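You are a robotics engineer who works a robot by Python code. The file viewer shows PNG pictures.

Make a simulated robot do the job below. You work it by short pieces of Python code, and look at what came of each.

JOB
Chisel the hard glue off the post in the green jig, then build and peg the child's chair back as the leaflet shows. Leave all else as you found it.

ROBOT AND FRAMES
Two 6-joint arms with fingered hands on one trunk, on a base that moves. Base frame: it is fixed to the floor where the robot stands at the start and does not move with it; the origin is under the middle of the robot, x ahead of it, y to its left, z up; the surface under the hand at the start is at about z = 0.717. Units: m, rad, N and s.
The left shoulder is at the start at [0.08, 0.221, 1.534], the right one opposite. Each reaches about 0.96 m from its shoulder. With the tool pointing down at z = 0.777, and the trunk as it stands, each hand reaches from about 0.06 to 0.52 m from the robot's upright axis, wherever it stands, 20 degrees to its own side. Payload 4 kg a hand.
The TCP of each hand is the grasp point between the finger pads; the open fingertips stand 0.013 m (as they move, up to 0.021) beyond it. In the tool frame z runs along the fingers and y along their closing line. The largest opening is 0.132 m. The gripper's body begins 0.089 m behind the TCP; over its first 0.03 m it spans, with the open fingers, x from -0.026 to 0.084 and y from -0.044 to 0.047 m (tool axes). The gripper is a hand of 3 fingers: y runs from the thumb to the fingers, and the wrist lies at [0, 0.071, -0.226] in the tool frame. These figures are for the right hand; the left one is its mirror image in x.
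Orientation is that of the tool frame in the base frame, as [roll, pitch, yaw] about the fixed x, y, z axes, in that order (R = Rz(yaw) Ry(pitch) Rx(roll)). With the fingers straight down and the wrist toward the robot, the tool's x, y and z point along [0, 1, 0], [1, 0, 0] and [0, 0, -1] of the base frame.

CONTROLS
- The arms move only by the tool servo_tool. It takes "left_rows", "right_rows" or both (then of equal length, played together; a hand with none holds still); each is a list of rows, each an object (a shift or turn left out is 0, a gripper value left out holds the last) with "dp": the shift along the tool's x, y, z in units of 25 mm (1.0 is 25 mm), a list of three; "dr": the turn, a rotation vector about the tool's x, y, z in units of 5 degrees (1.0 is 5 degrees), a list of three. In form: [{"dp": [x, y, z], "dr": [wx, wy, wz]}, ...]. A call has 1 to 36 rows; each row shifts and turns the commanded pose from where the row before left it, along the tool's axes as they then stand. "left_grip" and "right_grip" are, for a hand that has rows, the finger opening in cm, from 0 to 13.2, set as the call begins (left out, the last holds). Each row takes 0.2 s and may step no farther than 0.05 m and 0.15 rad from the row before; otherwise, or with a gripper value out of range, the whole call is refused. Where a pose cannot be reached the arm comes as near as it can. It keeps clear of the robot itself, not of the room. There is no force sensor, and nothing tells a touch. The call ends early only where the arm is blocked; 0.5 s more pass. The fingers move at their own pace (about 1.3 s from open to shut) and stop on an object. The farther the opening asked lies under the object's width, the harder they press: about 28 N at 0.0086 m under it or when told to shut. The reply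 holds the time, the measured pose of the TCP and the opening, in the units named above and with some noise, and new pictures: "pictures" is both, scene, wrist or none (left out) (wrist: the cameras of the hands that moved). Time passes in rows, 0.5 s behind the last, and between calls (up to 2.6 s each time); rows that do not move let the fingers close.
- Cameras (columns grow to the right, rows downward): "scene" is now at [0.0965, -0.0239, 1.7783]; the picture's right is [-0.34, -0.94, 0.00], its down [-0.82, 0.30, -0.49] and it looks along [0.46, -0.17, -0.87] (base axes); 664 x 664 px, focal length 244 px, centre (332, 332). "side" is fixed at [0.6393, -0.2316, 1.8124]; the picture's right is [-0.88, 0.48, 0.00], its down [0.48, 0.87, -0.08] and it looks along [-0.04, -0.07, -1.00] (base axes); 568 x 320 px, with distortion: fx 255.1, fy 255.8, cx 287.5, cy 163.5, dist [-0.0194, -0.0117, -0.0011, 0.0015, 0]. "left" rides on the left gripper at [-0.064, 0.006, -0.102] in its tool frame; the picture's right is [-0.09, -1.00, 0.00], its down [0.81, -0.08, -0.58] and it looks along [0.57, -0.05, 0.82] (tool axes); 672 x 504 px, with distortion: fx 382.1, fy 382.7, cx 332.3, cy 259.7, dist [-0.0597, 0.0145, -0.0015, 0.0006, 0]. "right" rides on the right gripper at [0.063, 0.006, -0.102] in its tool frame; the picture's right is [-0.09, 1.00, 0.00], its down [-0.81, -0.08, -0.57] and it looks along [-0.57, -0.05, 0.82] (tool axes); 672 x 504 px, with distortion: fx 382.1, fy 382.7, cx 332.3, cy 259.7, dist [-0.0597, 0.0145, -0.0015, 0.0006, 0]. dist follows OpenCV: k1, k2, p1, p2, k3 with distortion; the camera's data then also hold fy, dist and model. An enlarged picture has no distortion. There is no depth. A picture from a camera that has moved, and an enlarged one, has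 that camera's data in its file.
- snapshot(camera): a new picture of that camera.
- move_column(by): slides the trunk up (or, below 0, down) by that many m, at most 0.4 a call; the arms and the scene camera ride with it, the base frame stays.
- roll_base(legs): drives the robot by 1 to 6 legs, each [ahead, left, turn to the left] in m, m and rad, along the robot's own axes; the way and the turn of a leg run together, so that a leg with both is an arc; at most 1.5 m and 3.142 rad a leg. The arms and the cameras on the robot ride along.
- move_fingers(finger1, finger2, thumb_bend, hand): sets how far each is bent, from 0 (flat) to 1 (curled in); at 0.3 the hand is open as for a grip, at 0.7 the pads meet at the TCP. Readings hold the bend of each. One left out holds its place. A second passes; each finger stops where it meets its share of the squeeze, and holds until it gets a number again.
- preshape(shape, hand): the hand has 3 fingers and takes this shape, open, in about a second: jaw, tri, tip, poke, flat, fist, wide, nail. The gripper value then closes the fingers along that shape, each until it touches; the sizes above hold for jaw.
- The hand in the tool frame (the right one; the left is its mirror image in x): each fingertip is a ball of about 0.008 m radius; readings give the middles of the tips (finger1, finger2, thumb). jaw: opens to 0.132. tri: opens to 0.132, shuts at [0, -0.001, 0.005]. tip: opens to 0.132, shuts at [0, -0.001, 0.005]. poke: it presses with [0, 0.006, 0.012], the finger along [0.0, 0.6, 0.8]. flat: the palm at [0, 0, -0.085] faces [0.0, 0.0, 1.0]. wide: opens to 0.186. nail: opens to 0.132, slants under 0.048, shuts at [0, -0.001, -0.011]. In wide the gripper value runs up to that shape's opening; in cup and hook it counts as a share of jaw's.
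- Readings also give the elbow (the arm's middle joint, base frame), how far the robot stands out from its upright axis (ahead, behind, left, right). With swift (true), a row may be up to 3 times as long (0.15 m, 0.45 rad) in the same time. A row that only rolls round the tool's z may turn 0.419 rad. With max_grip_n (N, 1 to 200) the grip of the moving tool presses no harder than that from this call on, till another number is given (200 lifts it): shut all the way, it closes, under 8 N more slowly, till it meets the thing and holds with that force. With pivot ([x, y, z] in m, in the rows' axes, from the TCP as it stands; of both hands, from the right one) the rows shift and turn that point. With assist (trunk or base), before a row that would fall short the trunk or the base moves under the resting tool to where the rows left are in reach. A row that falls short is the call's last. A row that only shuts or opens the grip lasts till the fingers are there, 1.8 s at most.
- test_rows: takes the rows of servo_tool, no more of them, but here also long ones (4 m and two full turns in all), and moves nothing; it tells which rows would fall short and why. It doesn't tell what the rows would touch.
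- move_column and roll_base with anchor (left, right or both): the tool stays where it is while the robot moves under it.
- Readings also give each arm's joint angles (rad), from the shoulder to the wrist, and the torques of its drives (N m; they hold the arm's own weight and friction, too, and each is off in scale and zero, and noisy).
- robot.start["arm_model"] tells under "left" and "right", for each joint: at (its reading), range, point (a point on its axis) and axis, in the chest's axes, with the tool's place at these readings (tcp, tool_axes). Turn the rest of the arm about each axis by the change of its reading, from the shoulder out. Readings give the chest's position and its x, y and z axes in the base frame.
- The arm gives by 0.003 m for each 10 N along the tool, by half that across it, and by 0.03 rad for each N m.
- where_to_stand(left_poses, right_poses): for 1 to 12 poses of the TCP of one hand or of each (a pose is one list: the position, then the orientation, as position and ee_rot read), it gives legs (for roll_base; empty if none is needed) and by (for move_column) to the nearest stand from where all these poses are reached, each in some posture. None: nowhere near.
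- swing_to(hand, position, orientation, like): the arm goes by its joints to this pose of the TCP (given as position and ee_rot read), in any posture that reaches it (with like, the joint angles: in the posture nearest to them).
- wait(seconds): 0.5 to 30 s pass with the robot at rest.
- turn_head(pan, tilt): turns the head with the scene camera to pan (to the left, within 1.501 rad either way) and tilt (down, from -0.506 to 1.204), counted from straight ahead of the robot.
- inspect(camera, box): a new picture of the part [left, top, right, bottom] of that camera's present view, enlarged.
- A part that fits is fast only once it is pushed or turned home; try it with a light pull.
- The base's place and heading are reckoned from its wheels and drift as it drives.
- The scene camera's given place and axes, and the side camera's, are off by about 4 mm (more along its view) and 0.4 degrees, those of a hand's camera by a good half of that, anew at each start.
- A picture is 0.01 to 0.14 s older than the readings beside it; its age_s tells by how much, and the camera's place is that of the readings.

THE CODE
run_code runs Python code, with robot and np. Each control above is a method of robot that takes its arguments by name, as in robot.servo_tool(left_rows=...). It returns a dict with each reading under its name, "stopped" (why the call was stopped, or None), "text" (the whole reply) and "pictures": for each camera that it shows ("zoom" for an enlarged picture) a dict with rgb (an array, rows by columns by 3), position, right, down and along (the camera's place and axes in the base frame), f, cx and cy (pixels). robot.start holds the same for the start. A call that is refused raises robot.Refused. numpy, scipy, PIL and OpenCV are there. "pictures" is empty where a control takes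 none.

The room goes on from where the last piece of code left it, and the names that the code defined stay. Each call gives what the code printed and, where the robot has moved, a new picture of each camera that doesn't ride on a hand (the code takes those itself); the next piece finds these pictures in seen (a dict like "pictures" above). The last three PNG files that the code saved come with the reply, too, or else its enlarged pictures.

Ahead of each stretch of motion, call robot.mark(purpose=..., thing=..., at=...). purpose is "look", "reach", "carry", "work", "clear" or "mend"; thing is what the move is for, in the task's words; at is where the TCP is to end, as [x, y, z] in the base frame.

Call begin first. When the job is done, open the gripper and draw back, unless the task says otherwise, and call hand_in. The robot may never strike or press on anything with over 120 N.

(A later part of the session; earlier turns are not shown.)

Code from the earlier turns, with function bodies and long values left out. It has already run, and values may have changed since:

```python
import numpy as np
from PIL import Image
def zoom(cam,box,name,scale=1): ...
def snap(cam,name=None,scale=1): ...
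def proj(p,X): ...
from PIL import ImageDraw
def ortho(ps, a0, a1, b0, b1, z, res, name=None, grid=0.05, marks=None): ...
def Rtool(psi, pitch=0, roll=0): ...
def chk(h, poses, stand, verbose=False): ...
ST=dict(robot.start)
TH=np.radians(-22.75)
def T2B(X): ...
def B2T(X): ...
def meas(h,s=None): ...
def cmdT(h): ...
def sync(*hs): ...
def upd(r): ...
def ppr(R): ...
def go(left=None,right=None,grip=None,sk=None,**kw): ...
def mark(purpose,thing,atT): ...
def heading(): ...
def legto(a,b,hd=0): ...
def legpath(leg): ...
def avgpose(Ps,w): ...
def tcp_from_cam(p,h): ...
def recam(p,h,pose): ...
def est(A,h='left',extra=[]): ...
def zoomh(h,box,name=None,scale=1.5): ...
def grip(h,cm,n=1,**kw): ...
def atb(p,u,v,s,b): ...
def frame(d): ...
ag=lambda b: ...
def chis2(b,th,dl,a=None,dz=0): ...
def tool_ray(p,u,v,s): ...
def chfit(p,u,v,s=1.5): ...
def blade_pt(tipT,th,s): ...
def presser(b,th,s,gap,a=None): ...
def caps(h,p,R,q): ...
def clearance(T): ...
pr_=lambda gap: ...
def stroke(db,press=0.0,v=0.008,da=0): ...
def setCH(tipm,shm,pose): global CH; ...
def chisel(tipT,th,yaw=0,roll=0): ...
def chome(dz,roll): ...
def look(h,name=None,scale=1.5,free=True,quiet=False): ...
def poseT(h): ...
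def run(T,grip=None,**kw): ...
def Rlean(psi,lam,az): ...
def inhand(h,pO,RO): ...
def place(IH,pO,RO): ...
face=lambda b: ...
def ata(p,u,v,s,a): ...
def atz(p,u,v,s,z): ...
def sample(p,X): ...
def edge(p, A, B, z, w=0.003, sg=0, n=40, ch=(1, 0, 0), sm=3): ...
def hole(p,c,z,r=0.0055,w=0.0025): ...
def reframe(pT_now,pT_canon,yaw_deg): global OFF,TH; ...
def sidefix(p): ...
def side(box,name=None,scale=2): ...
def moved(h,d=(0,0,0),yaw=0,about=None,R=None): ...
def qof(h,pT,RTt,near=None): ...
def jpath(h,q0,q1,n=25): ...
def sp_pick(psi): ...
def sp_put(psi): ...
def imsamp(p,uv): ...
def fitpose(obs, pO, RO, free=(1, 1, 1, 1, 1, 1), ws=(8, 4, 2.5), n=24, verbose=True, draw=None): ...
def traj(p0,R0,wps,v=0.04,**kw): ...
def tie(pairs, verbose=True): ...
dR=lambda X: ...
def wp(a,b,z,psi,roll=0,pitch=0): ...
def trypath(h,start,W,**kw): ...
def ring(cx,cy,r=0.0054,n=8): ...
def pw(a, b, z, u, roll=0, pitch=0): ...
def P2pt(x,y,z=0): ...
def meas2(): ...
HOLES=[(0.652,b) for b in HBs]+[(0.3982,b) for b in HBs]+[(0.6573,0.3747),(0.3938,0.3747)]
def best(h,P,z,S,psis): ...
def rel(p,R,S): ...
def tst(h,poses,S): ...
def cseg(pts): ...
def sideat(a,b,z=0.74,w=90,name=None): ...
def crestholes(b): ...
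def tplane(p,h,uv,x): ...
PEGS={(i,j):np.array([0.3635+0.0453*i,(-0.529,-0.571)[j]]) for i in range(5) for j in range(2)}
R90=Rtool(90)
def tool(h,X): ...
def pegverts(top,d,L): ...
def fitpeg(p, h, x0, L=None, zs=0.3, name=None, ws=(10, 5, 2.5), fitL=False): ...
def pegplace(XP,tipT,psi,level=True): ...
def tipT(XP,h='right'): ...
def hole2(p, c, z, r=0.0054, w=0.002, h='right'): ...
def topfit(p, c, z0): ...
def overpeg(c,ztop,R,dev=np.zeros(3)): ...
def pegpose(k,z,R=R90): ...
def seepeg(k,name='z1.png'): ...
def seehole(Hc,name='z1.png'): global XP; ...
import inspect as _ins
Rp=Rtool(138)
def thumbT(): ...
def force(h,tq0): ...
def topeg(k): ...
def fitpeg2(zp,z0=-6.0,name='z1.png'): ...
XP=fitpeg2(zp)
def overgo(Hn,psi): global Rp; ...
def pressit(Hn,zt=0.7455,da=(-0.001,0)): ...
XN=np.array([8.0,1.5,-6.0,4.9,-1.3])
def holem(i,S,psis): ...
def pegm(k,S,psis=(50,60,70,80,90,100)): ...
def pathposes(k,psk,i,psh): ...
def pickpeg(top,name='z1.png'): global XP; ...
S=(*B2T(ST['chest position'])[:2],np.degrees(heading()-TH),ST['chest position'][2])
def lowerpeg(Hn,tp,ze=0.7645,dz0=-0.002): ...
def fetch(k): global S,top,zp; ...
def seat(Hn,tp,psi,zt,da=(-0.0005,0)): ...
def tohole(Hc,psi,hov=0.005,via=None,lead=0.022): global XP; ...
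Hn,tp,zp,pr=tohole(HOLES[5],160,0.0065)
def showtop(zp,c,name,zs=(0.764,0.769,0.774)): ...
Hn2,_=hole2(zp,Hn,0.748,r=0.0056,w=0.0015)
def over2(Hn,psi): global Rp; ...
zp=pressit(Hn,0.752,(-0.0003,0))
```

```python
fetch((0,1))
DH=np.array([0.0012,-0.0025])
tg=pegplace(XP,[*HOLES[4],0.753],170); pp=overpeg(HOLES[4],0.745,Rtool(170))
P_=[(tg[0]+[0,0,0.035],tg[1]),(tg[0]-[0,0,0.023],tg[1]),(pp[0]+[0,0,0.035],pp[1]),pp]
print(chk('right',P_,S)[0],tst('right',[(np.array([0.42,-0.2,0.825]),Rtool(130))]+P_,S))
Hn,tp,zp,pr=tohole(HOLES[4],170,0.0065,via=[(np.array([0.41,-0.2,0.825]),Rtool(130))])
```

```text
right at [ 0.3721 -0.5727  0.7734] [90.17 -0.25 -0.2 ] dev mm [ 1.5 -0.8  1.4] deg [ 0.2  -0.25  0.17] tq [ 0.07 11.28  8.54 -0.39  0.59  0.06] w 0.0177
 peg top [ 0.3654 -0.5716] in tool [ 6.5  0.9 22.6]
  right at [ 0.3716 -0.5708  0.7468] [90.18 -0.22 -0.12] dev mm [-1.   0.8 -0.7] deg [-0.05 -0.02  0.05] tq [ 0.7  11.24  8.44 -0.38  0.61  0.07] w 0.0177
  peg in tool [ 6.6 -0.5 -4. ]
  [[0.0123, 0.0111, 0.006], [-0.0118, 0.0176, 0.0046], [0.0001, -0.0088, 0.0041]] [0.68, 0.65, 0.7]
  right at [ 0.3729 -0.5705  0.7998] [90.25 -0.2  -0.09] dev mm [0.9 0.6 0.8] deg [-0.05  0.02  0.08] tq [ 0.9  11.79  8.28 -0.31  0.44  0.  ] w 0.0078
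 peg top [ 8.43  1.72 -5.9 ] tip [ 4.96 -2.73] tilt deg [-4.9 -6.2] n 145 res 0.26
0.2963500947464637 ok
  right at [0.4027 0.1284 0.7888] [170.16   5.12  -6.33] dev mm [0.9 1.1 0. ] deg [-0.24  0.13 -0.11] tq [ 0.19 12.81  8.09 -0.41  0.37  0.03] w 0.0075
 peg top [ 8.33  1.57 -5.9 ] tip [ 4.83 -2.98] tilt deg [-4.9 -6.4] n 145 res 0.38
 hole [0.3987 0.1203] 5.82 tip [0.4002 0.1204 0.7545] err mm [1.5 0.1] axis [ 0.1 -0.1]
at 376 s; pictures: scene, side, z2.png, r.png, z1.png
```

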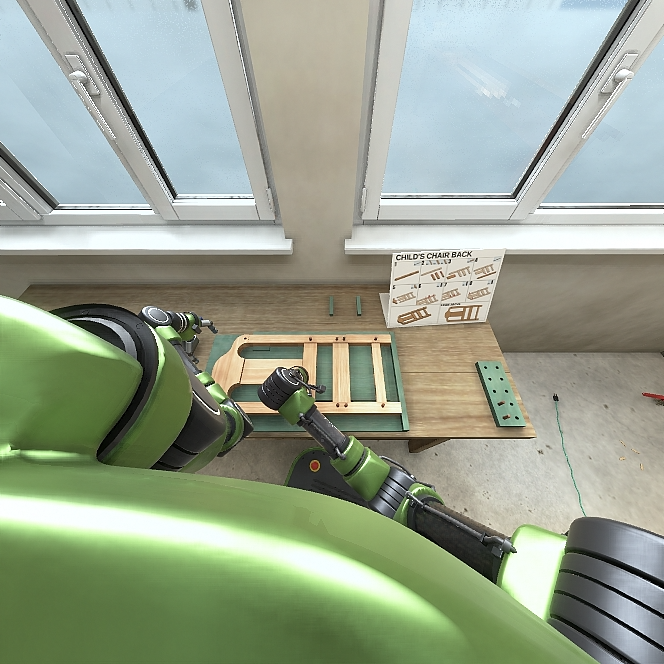

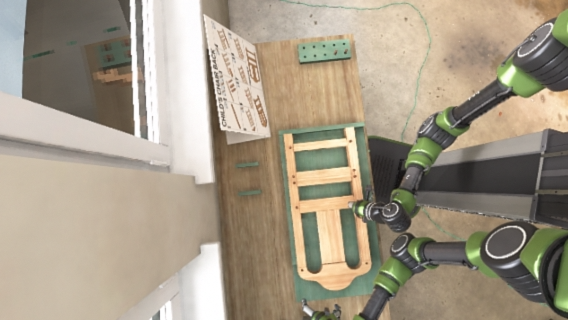

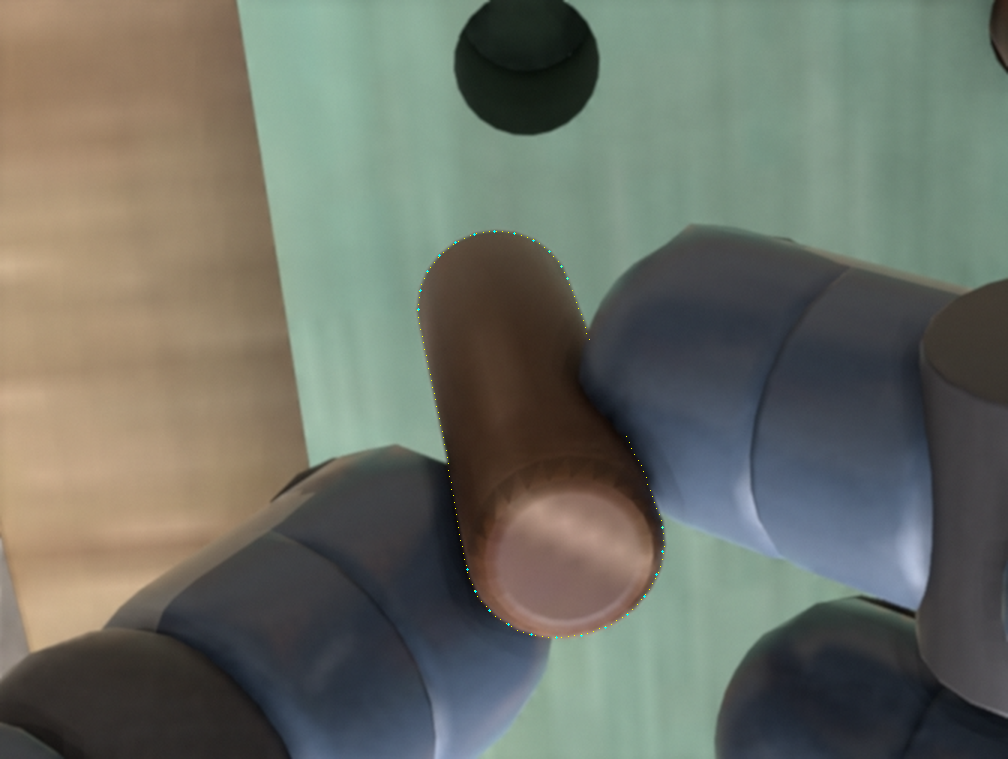

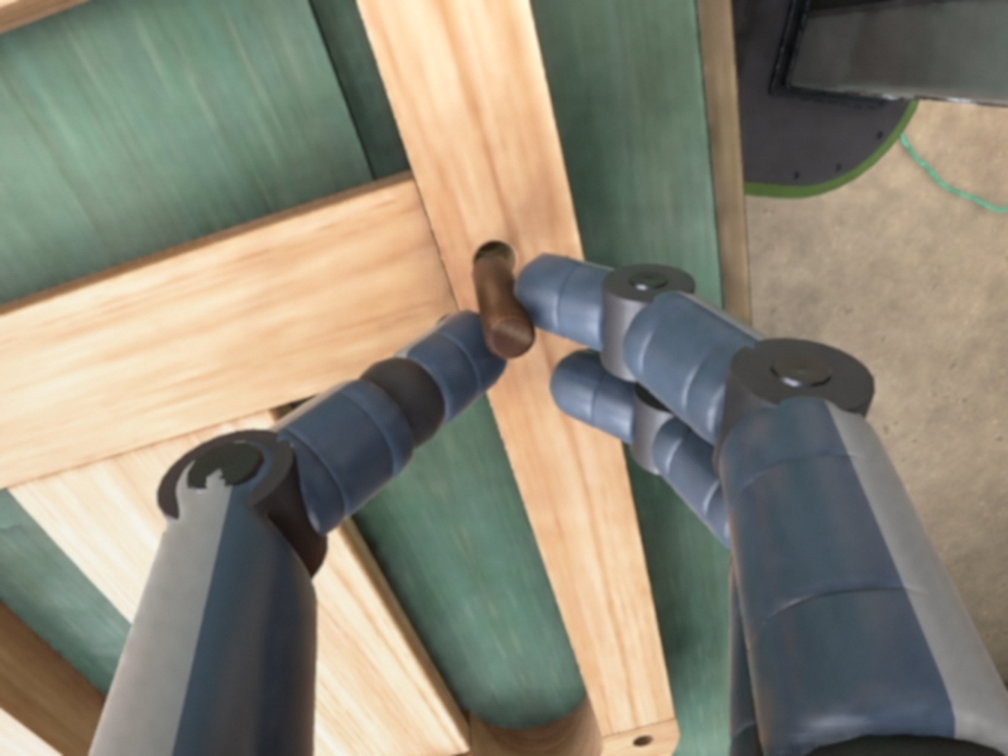

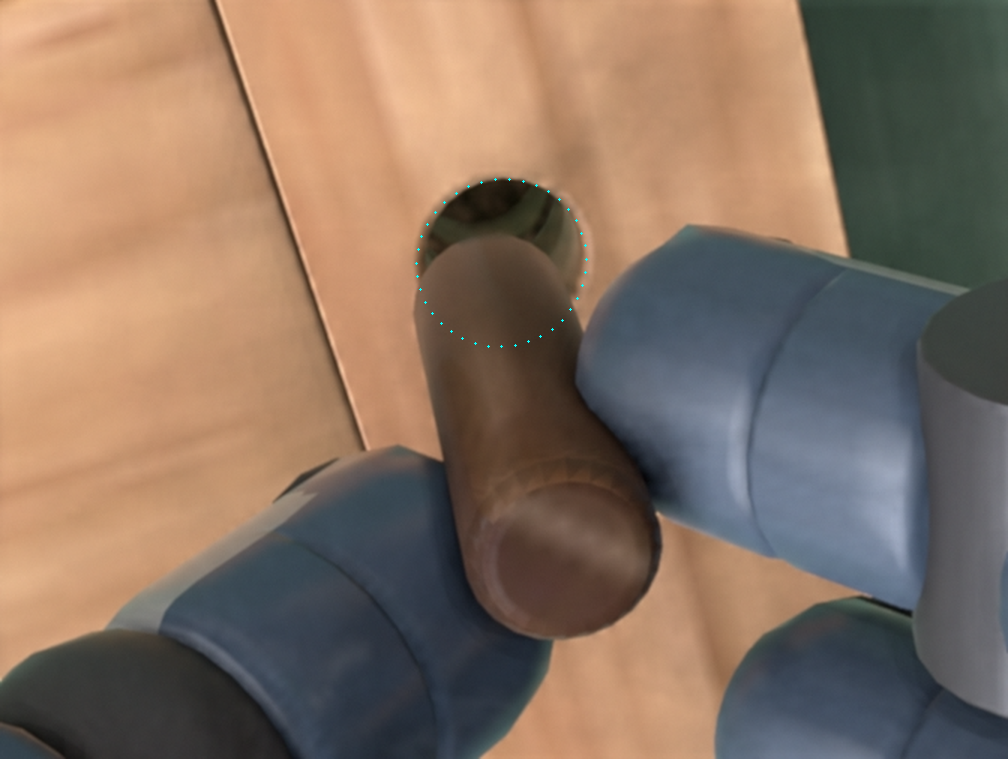

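```python
X2=lowerpeg(Hn,tp,0.7652)
assert tipT(X2)[0][2]<0.737 and np.abs(X2-XP).max()<4,'look first'
grip('right',1.8)
pr=look('right',free=False); zp=zoomh('right',[280,130,380,260],'z0.png')
Hn2,_=hole2(zp,Hn,0.748,r=0.0056,w=0.0015); print(Hn,Hn2); showtop(zp,Hn2,'z0.png')
```

```text
right at [0.4008 0.1273 0.7654] [170.11   5.01  -6.23] dev mm [-0.  -0.5  0.2] deg [ 0.   -0.07 -0.08] tq [ 0.55 13.09  7.77 -0.54  0.44  0.03] w 0.0075
 peg top [ 7.52  1.32 -4.04] tip [ 4.27 -3.17] tilt deg [-4.5 -6.3] n 147 res 0.79
 tip [0.3987 0.1201 0.7292] slip [-0.8  -0.24  1.86 -0.56 -0.18]
  right at [0.401  0.1276 0.7653] [170.15   4.88  -6.18] dev mm [ 0.2 -0.2  0.1] deg [ 0.12 -0.15 -0.04] tq [ 0.55 12.6   7.97 -0.36  0.41  0.04] w 0.0106
[0.3987 0.1203] [0.3983 0.1206]
at 379 s; pictures: scene, side, r.png, z1.png, z0.png
```

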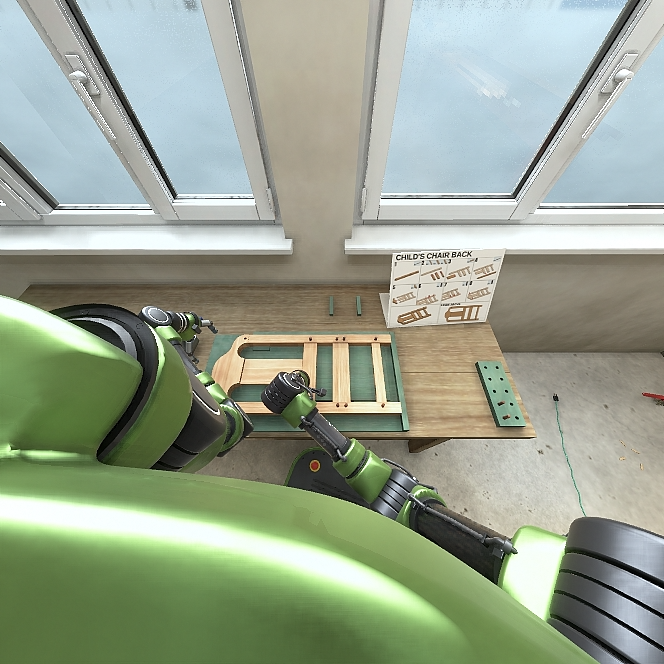

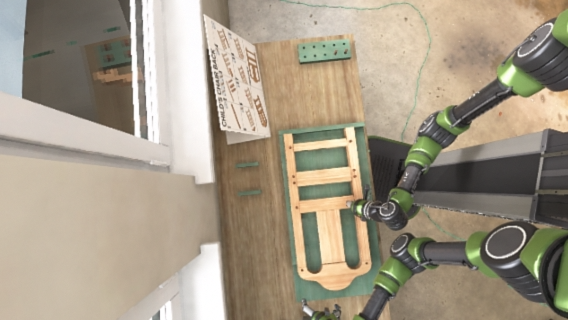

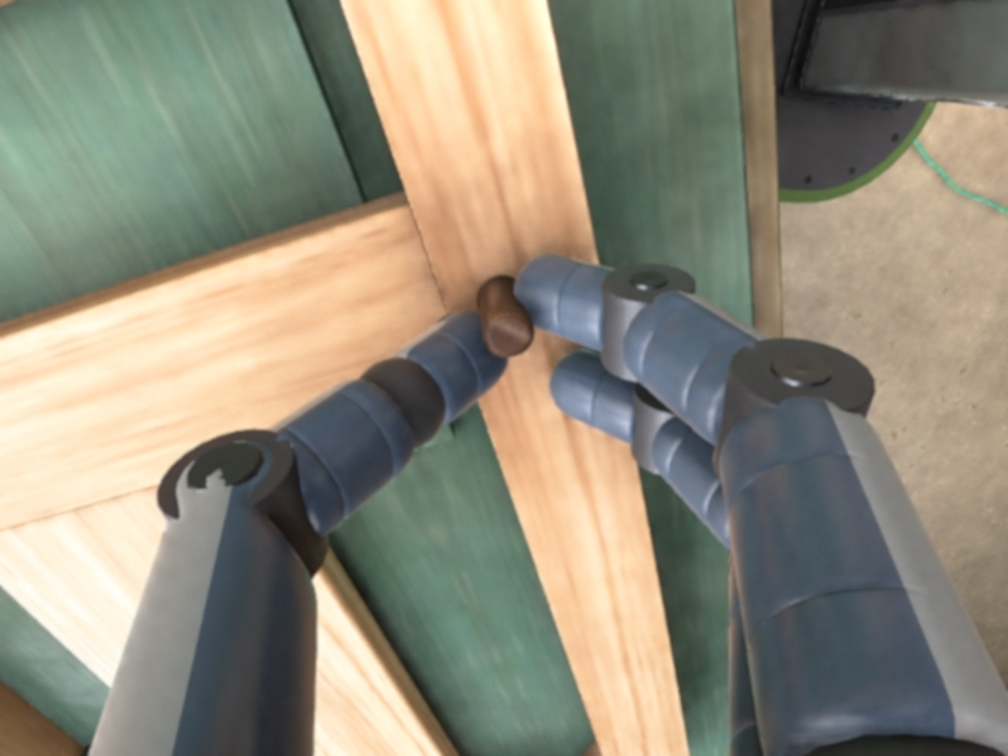

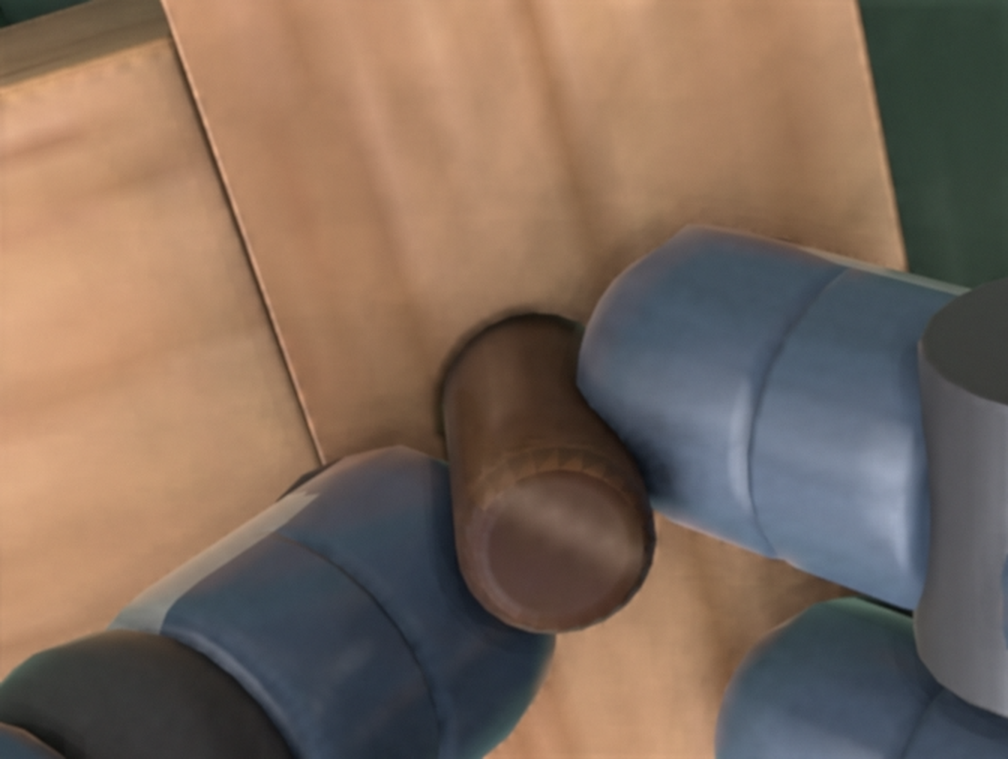

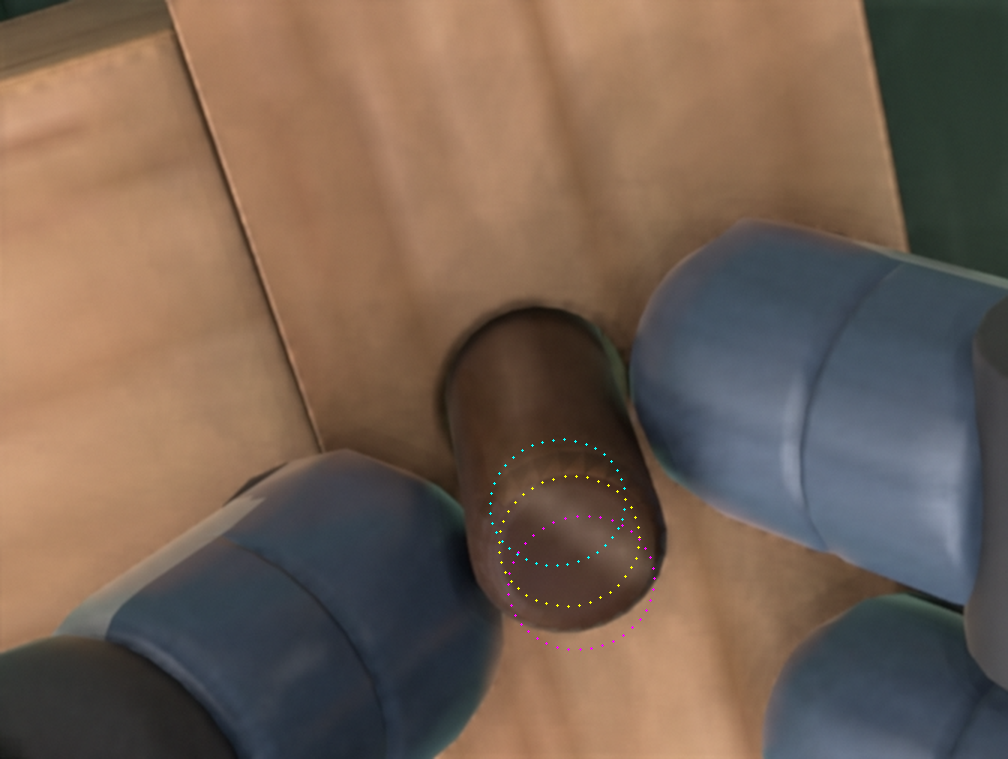

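```python
over2(Hn,170); zp=pressit(Hn,0.7505,(-0.0005,0))
_=zoom('scene',[460,350,540,440],'z2.png')
```

```text
right at [0.3818 0.1228 0.7889] [169.89  -0.     0.01] dev mm [ 0.7 -0.5  0.4] deg [ 0.   -0.01 -0.11] tq [ 0.14 10.18  8.32 -0.46  0.51  0.07] w 0.0183
 thumb [0.3991 0.1204 0.7843] err [0.4 0.2]
  right at [0.3825 0.123  0.7739] [169.79  -0.17   1.36] dev mm [ 1.9 -0.3 10.4] deg [-0.07 -1.37 -0.21] tq [-1.23 -0.25 -1.94  2.28 -0.41  0.43] w 0.0191
  thumb [0.398  0.12   0.7723] [0.0003, -0.0157, 0.002] dtq [ -1.37 -10.43 -10.26   2.74  -0.92   0.36]
at 382 s; pictures: scene, side, r.png, z1.png, z2.png
```

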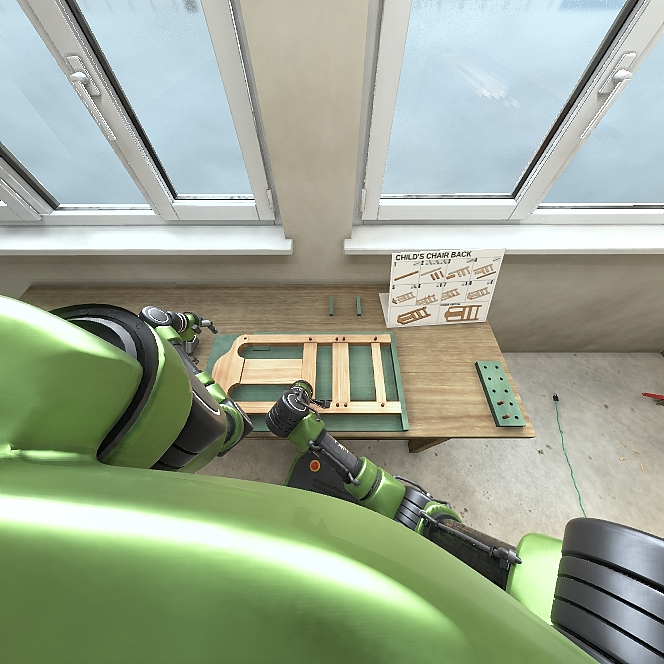

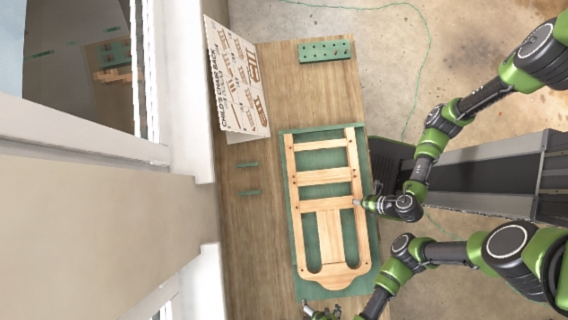

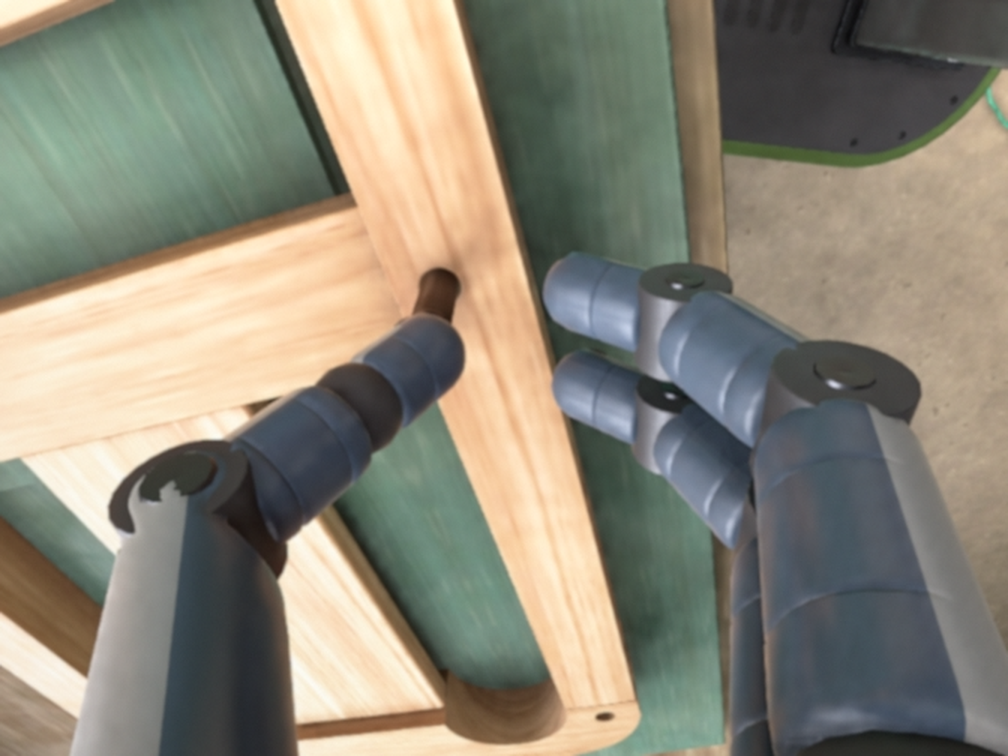

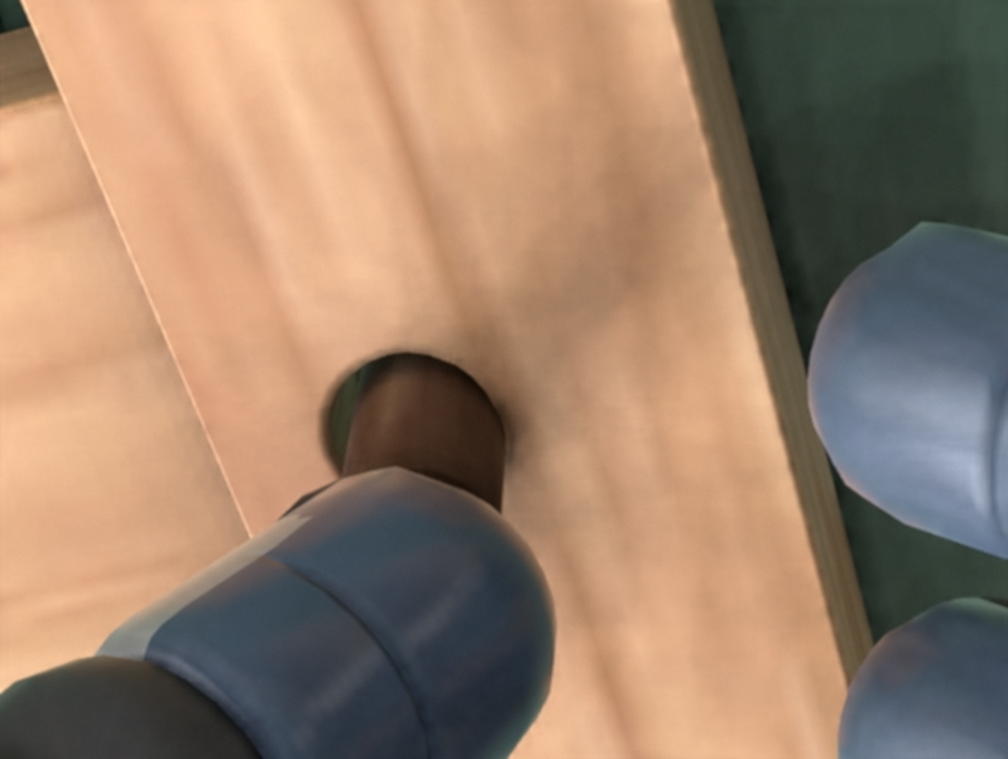

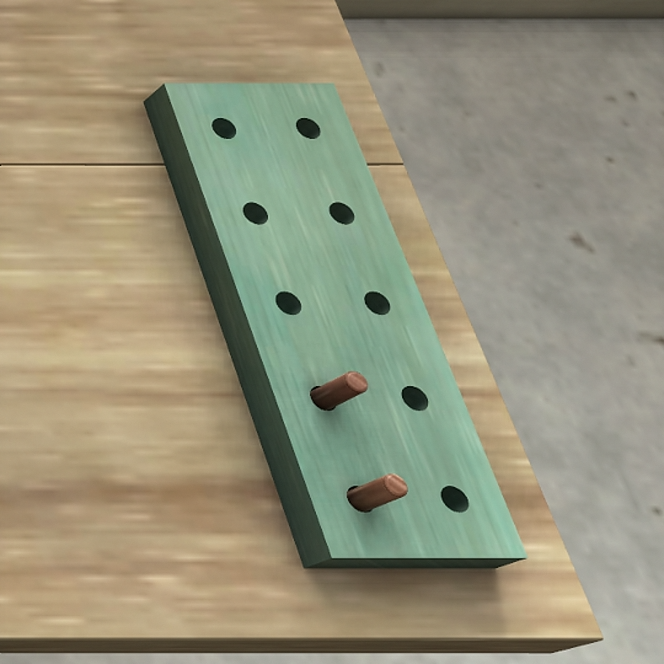

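```python
def pathp(k,psk,i,psh,S_):
    Rk=Rtool(psk); tg=pegplace(XN,[*HOLES[i],0.753],psh); pp=overpeg(HOLES[i],0.745,Rtool(psh))
    v1=(np.array([0.50,-0.15,0.825]),Rtool(105)); v2=(np.array([0.52,0.12,0.825]),Rtool(155))
    return [v2,v1,pegpose(k,0.82,Rk),pegpose(k,0.7475,Rk),pegpose(k,0.82,Rk),v1,v2,(tg[0]+[0,0,0.035],tg[1]),(tg[0]-[0,0,0.023],tg[1]),(pp[0]+[0,0,0.035],pp[1]),pp]
for S_ in [(0.108,0.17,0,1.357),(0.108,0.20,0,1.357),(0.108,0.22,0,1.357),(0.108,0.20,0,1.335),(0.098,0.19,5,1.357)]:
    print(S_,[(i,)+holem(i,S_,list(range(170,225,5))) for i in (8,9)],[(k,)+pegm(k,S_) for k in [(1,0),(0,0)]])
    for k,i,psh in (((1,0),8,195),((0,0),9,195),((0,0),9,205)):
        print('    ',k,i,psh,tst('right',pathp(k,70,i,psh,S_),S_)[:150])
pl=look('left','l.png')
```

```text
(0.108, 0.17, 0, 1.357) [(8, np.float64(0.27), 205), (9, np.float64(0.58), 205)] [((1, 0), np.float64(0.71), 70), ((0, 0), np.float64(0.71), 70)]
     (1, 0) 8 195 ok
     (0, 0) 9 195 ok
     (0, 0) 9 205 ok
(0.108, 0.2, 0, 1.357) [(8, np.float64(0.41), 195), (9, np.float64(0.57), 205)] [((1, 0), np.float64(0.71), 70), ((0, 0), np.float64(0.7), 70)]
     (1, 0) 8 195 ok
     (0, 0) 9 195 ok
     (0, 0) 9 205 ok
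(0.108, 0.22, 0, 1.357) [(8, np.float64(0.48), 190), (9, np.float64(0.55), 205)] [((1, 0), np.float64(0.62), 70), ((0, 0), np.float64(0.69), 70)]
     (1, 0) 8 195 ok
     (0, 0) 9 195 ok
     (0, 0) 9 205 ok
(0.108, 0.2, 0, 1.335) [(8, np.float64(0.47), 190), (9, np.float64(0.51), 205)] [((1, 0), np.float64(0.71), 70), ((0, 0), np.float64(0.67), 70)]
     (1, 0) 8 195 ok
     (0, 0) 9 195 ok
     (0, 0) 9 205 ok
(0.098, 0.19, 5, 1.357) [(8, np.float64(0.43), 195), (9, np.float64(0.56), 205)] [((1, 0), np.float64(0.72), 70), ((0, 0), np.float64(0.65), 60)]
     (1, 0) 8 195 ok
     (0, 0) 9 195 ok
     (0, 0) 9 205 ok
  left at [0.6024 0.4971 0.794 ] [159.56  -0.    -0.04] dev mm [-1.7  1.3 -0.3] deg [0.01 0.02 0.06] tq [-0.43  9.4  10.12  0.36  0.11  0.2 ] w 0.1081
at 382 s; pictures: scene, side, l.png
```

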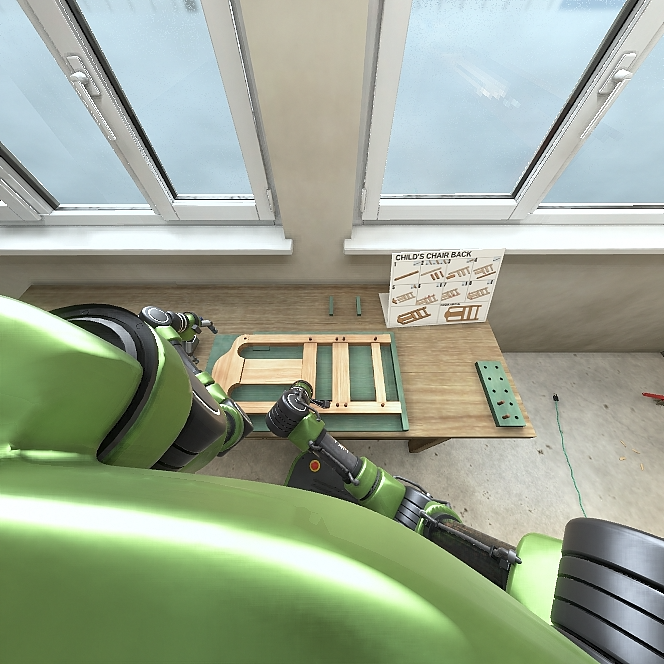

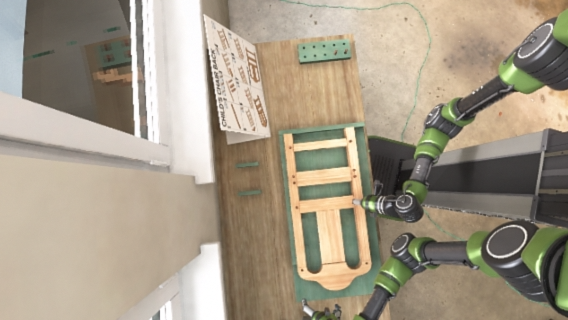

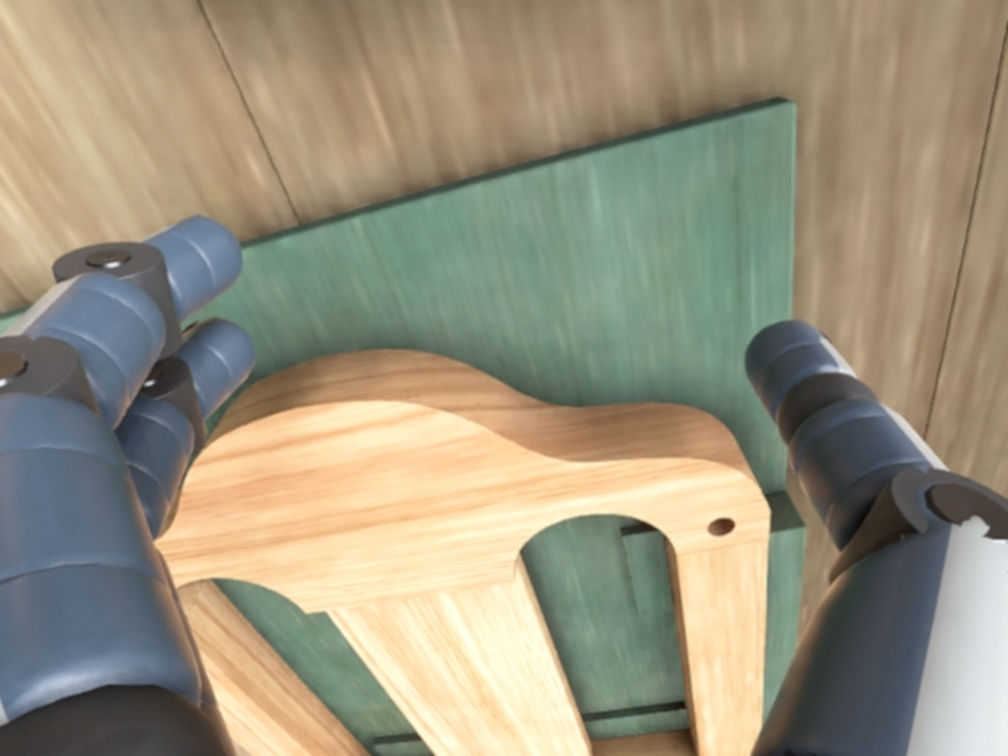

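```python
_=zoom('scene',[140,290,240,390],'z0.png'); _=zoom('side',[260,250,384,320],'z1.png')
Image.fromarray(robot.start['pictures']['scene']['rgb']).save('z2.png')
leg=legto(0.104,0.20,0); print(leg,legpath(leg))
```

```text
[0.007632810277898135, 0.15889235648214373, 0.3496638887508845] [0.359, 0.362, 0.364, 0.366, 0.367, 0.367, 0.366, 0.365, 0.362, 0.359, 0.356]
at 382 s; pictures: z0.png, z1.png, z2.png
```

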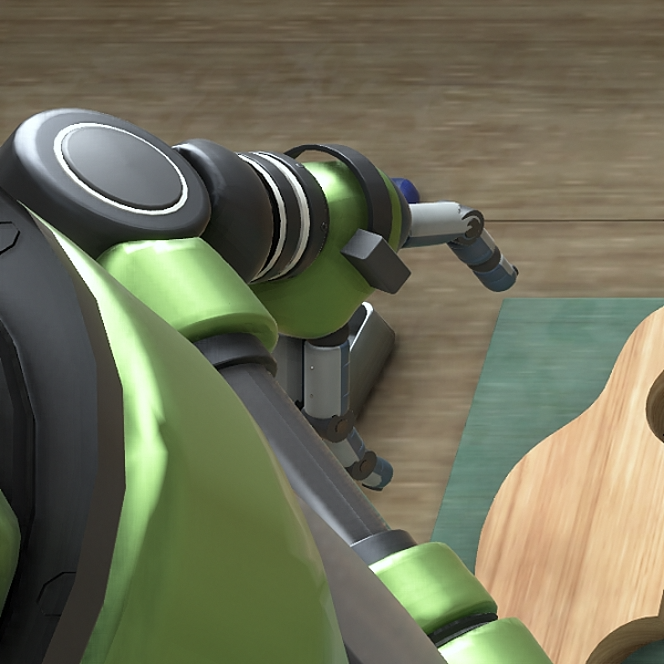

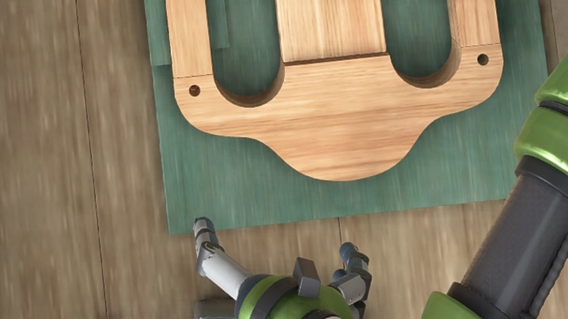

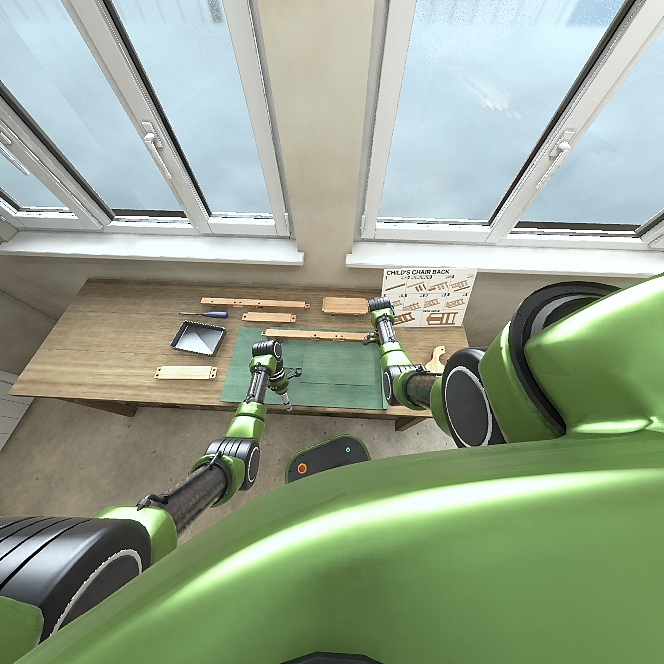

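```python
def topeg(k,via=None,Rk=R90):
    mark('reach','peg',pegpose(k,0.7475,Rk)[0]); cP,cR=cmdT('right'); e=pegpose(k,0.773,Rk)
    pv=via[-1][0] if via else cP
    d=e[0]-pv; d[2]=0; n=np.linalg.norm(d); d/=n
    W=[(np.array([cP[0],cP[1],0.812]),cR)]+(via or [])+[(np.array([*(e[0]-d*0.06)[:2],0.797]),Rk),e]
    go(right=W,v=0.047,blend=0.022)
k=(1,0); topeg(k,[(np.array([0.41,-0.2,0.81]),Rtool(128))]); top=seepeg(k,'z0.png')
assert np.linalg.norm(top-PEGS[k])<0.003
zp=pickpeg(top,'z1.png')
for a0 in (0.092,0.096):
    S_=(a0,0.21,0,1.357); leg=legto(a0,0.21,0); print(leg,legpath(leg))
    print([(i,)+holem(i,S_,list(range(170,225,5))) for i in (8,9)],pegm((0,0),S_),tst('right',pathp((0,0),70,9,200,S_),S_),tst('right',pathp((0,0),70,8,195,S_),S_))
```

```text
right at [ 0.4184 -0.5297  0.7705] [90.32  0.08 -0.23] dev mm [ 2.2 -0.2 -2.5] deg [0.23 0.08 0.32] tq [ 0.14 12.17  8.32 -0.45  0.54  0.06] w 0.018
 peg top [ 0.4098 -0.5293] in tool [ 8.2  0.4 20.4]
  right at [ 0.4175 -0.5296  0.748 ] [90.37 -0.03 -0.2 ] dev mm [ 0.6 -0.3  0.5] deg [ 0.01 -0.1   0.11] tq [ 1.02 11.75  8.17 -0.36  0.52  0.08] w 0.018
  peg in tool [ 7.6  0.2 -3.2]
  [[0.012, 0.0102, 0.0059], [-0.0118, 0.0168, 0.0048], [-0.0002, -0.0084, 0.0037]] [0.68, 0.64, 0.7]
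  right at [ 0.4166 -0.5304  0.7987] [90.35 -0.   -0.16] dev mm [-0.8 -1.  -1. ] deg [-0.04 -0.01  0.02] tq [ 0.46 12.74  8.35 -0.35  0.39 -0.02] w 0.0077
 peg top [ 8.59  1.03 -5.38] tip [ 4.9  -1.37] tilt deg [-5.2 -3.4] n 139 res 0.28
[-0.006405268790955634, 0.1675666415296679, 0.3496638887508845] [0.359, 0.361, 0.362, 0.363, 0.362, 0.361, 0.359, 0.356, 0.353, 0.348, 0.343]
[(8, np.float64(0.37), 195), (9, np.float64(0.55), 200)] (np.float64(0.73), 70) ok ok
[-0.0024461070267653763, 0.1682659693071697, 0.3496638887508845] [0.359, 0.361, 0.363, 0.364, 0.364, 0.363, 0.362, 0.359, 0.356, 0.352, 0.347]
[(8, np.float64(0.39), 195), (9, np.float64(0.54), 200)] (np.float64(0.72), 70) ok ok
at 391 s; pictures: scene, side, z0.png, z1.png
```

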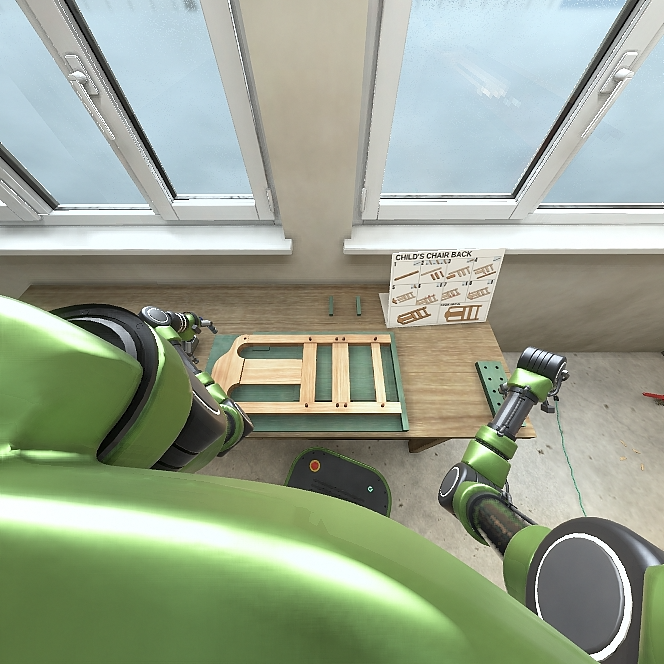

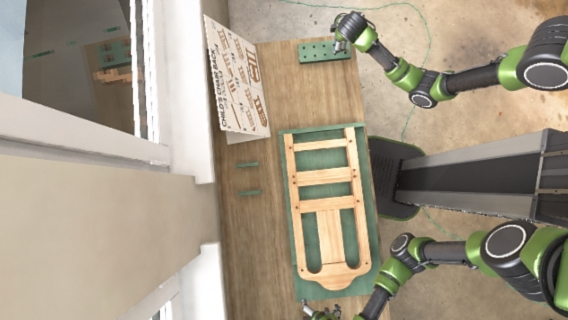

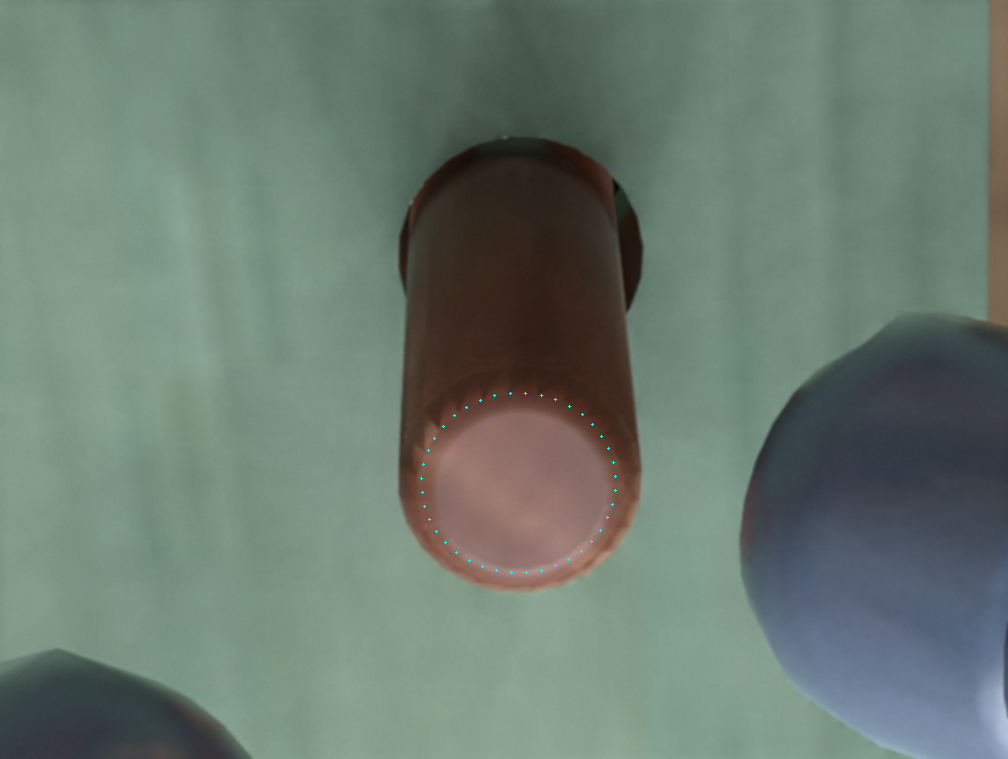

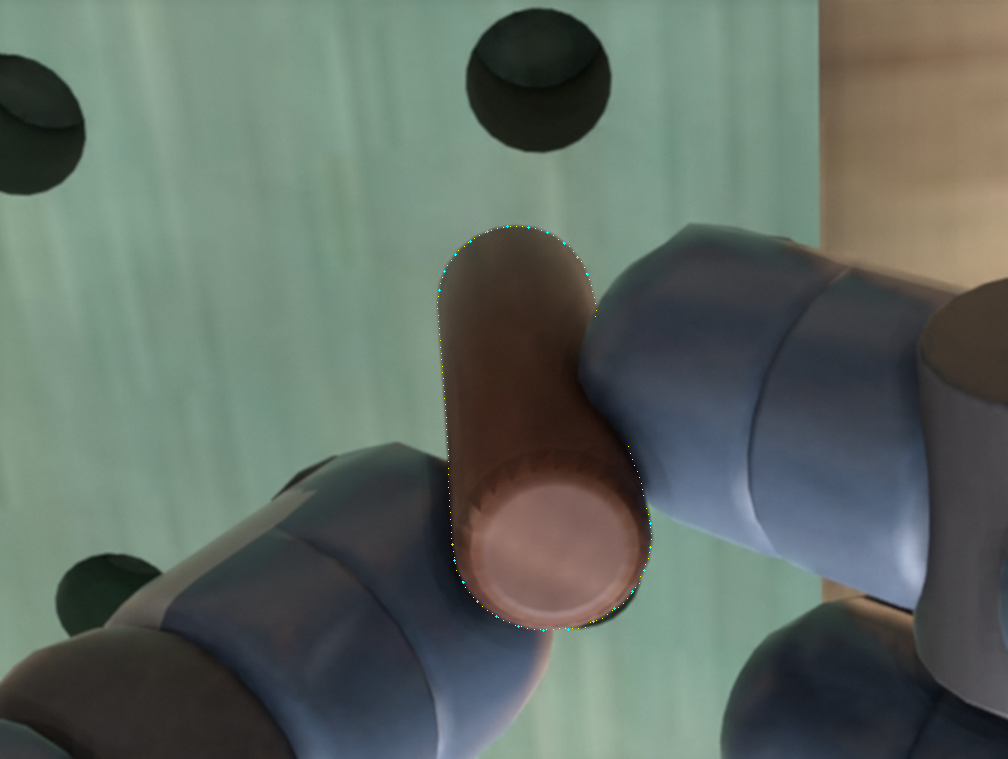

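```python
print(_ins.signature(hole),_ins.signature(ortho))
def scn(P,w=30):
    ps_=snap('scene'); u,v=proj(ps_,T2B(P)); return robot.inspect(camera='scene',box=[int(u-w/2),int(v-w/2),int(u+w/2),int(v+w/2)])['pictures']['zoom']
def darkdisc(p,c,z,r=0.0057,s=0.009):
    th=np.linspace(0,2*np.pi,32,endpoint=False); D=np.stack([np.cos(th),np.sin(th),0*th],1); g=np.arange(-s,s+1e-6,0.0003)
    A,B=np.meshgrid(c[0]+g,c[1]+g,indexing='ij'); C=np.stack([A,B,np.full_like(A,z)],-1)[:,:,None]
    f_=lambda r:np.log(sample(p,C+r*D)[...,1]+8).mean(-1)
    sc=f_(r+0.0015)-f_(r-0.0015); i,j=np.unravel_index(sc.argmax(),sc.shape); return np.array([A[i,j],B[i,j]]),sc.max()
REF0=darkdisc(scn([*HOLES[8],0.748],60),HOLES[8],0.748); print('before',REF0)
mark('carry','peg',[0.657,0.383,0.765])
r=upd(robot.move_column(by=0.052)); print(r['stopped'],ST['chest position'])
leg=legto(0.090,0.21,0); print(leg,legpath(leg))
r=upd(robot.roll_base(legs=[leg])); sync(); print(r['stopped'],B2T(ST['chest position']),np.degrees(heading()-TH),B2T(meas('left')[0]),B2T(meas('right')[0]))
```

```text
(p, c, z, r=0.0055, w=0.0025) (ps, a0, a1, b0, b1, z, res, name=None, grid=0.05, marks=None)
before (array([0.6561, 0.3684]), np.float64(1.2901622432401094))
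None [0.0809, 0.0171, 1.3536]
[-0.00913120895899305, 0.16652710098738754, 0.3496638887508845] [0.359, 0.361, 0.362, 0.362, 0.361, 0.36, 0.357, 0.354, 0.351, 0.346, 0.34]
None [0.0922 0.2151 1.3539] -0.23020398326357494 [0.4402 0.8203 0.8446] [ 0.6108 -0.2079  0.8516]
at 394 s; pictures: scene, side, 1053_zoom.png
```

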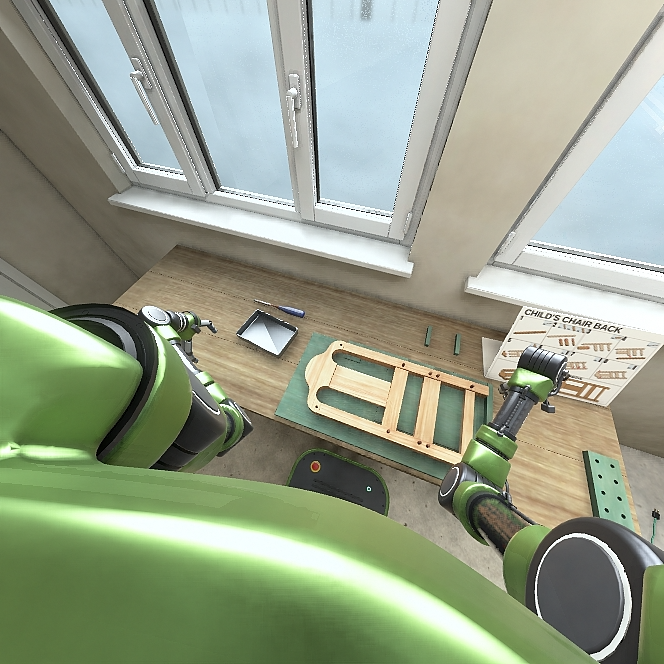

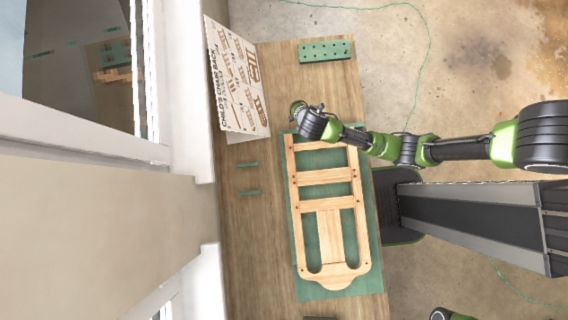

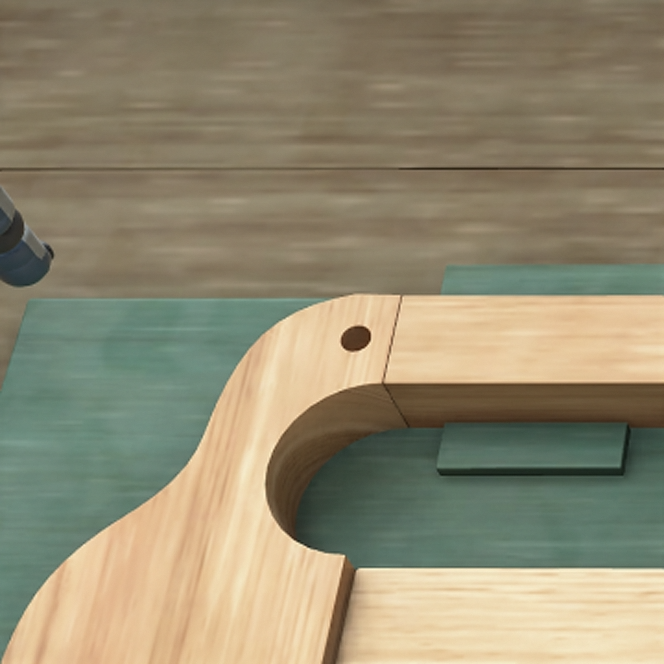

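```python
m8=darkdisc(scn([*HOLES[8],0.748],60),HOLES[8],0.748,s=0.014); m9=darkdisc(scn([*HOLES[9],0.748],60),HOLES[9],0.748,s=0.014)
ms=[darkdisc(scn([*PEGS[k_],0.7255],60),PEGS[k_],0.7255,s=0.016) for k_ in ((4,0),(4,1),(2,1))]
print(m8,m9,np.round((m8[0]-HOLES[8])*1e3,1),np.round((m9[0]-HOLES[9])*1e3,1),[np.round((m[0]-PEGS[k_])*1e3,1) for m,k_ in zip(ms,((4,0),(4,1),(2,1)))])
pr=look('right','r.png'); zp=zoomh('right',[280,130,380,260]); XP=fitpeg(zp,'right',XP,zs=0.1,ws=(8,4,2.5),name='z1.png')
_=zoom('scene',[520,290,664,420],'z2.png')
```

```text
(array([0.658 , 0.3682]), np.float64(1.312036405654256)) (array([0.3945, 0.3691]), np.float64(1.3609084556735187)) [ 0.7 -6.5] [ 0.7 -5.6] [array([ 0.5, -1.6]), array([ 1.1, -1.6]), array([ 1.7, -1. ])]
  right at [ 0.6115 -0.2087  0.8512] [110.07   0.1   -0.18] dev mm [ 0.7 -0.8 -0.4] deg [-0.05 -0.1  -0.03] tq [ 0.58 12.78  7.68 -0.41  0.57  0.07] w 0.0077
 peg top [ 8.65  1.02 -5.38] tip [ 4.85 -1.46] tilt deg [-5.3 -3.5] n 137 res 0.27
at 394 s; pictures: r.png, z1.png, z2.png
```

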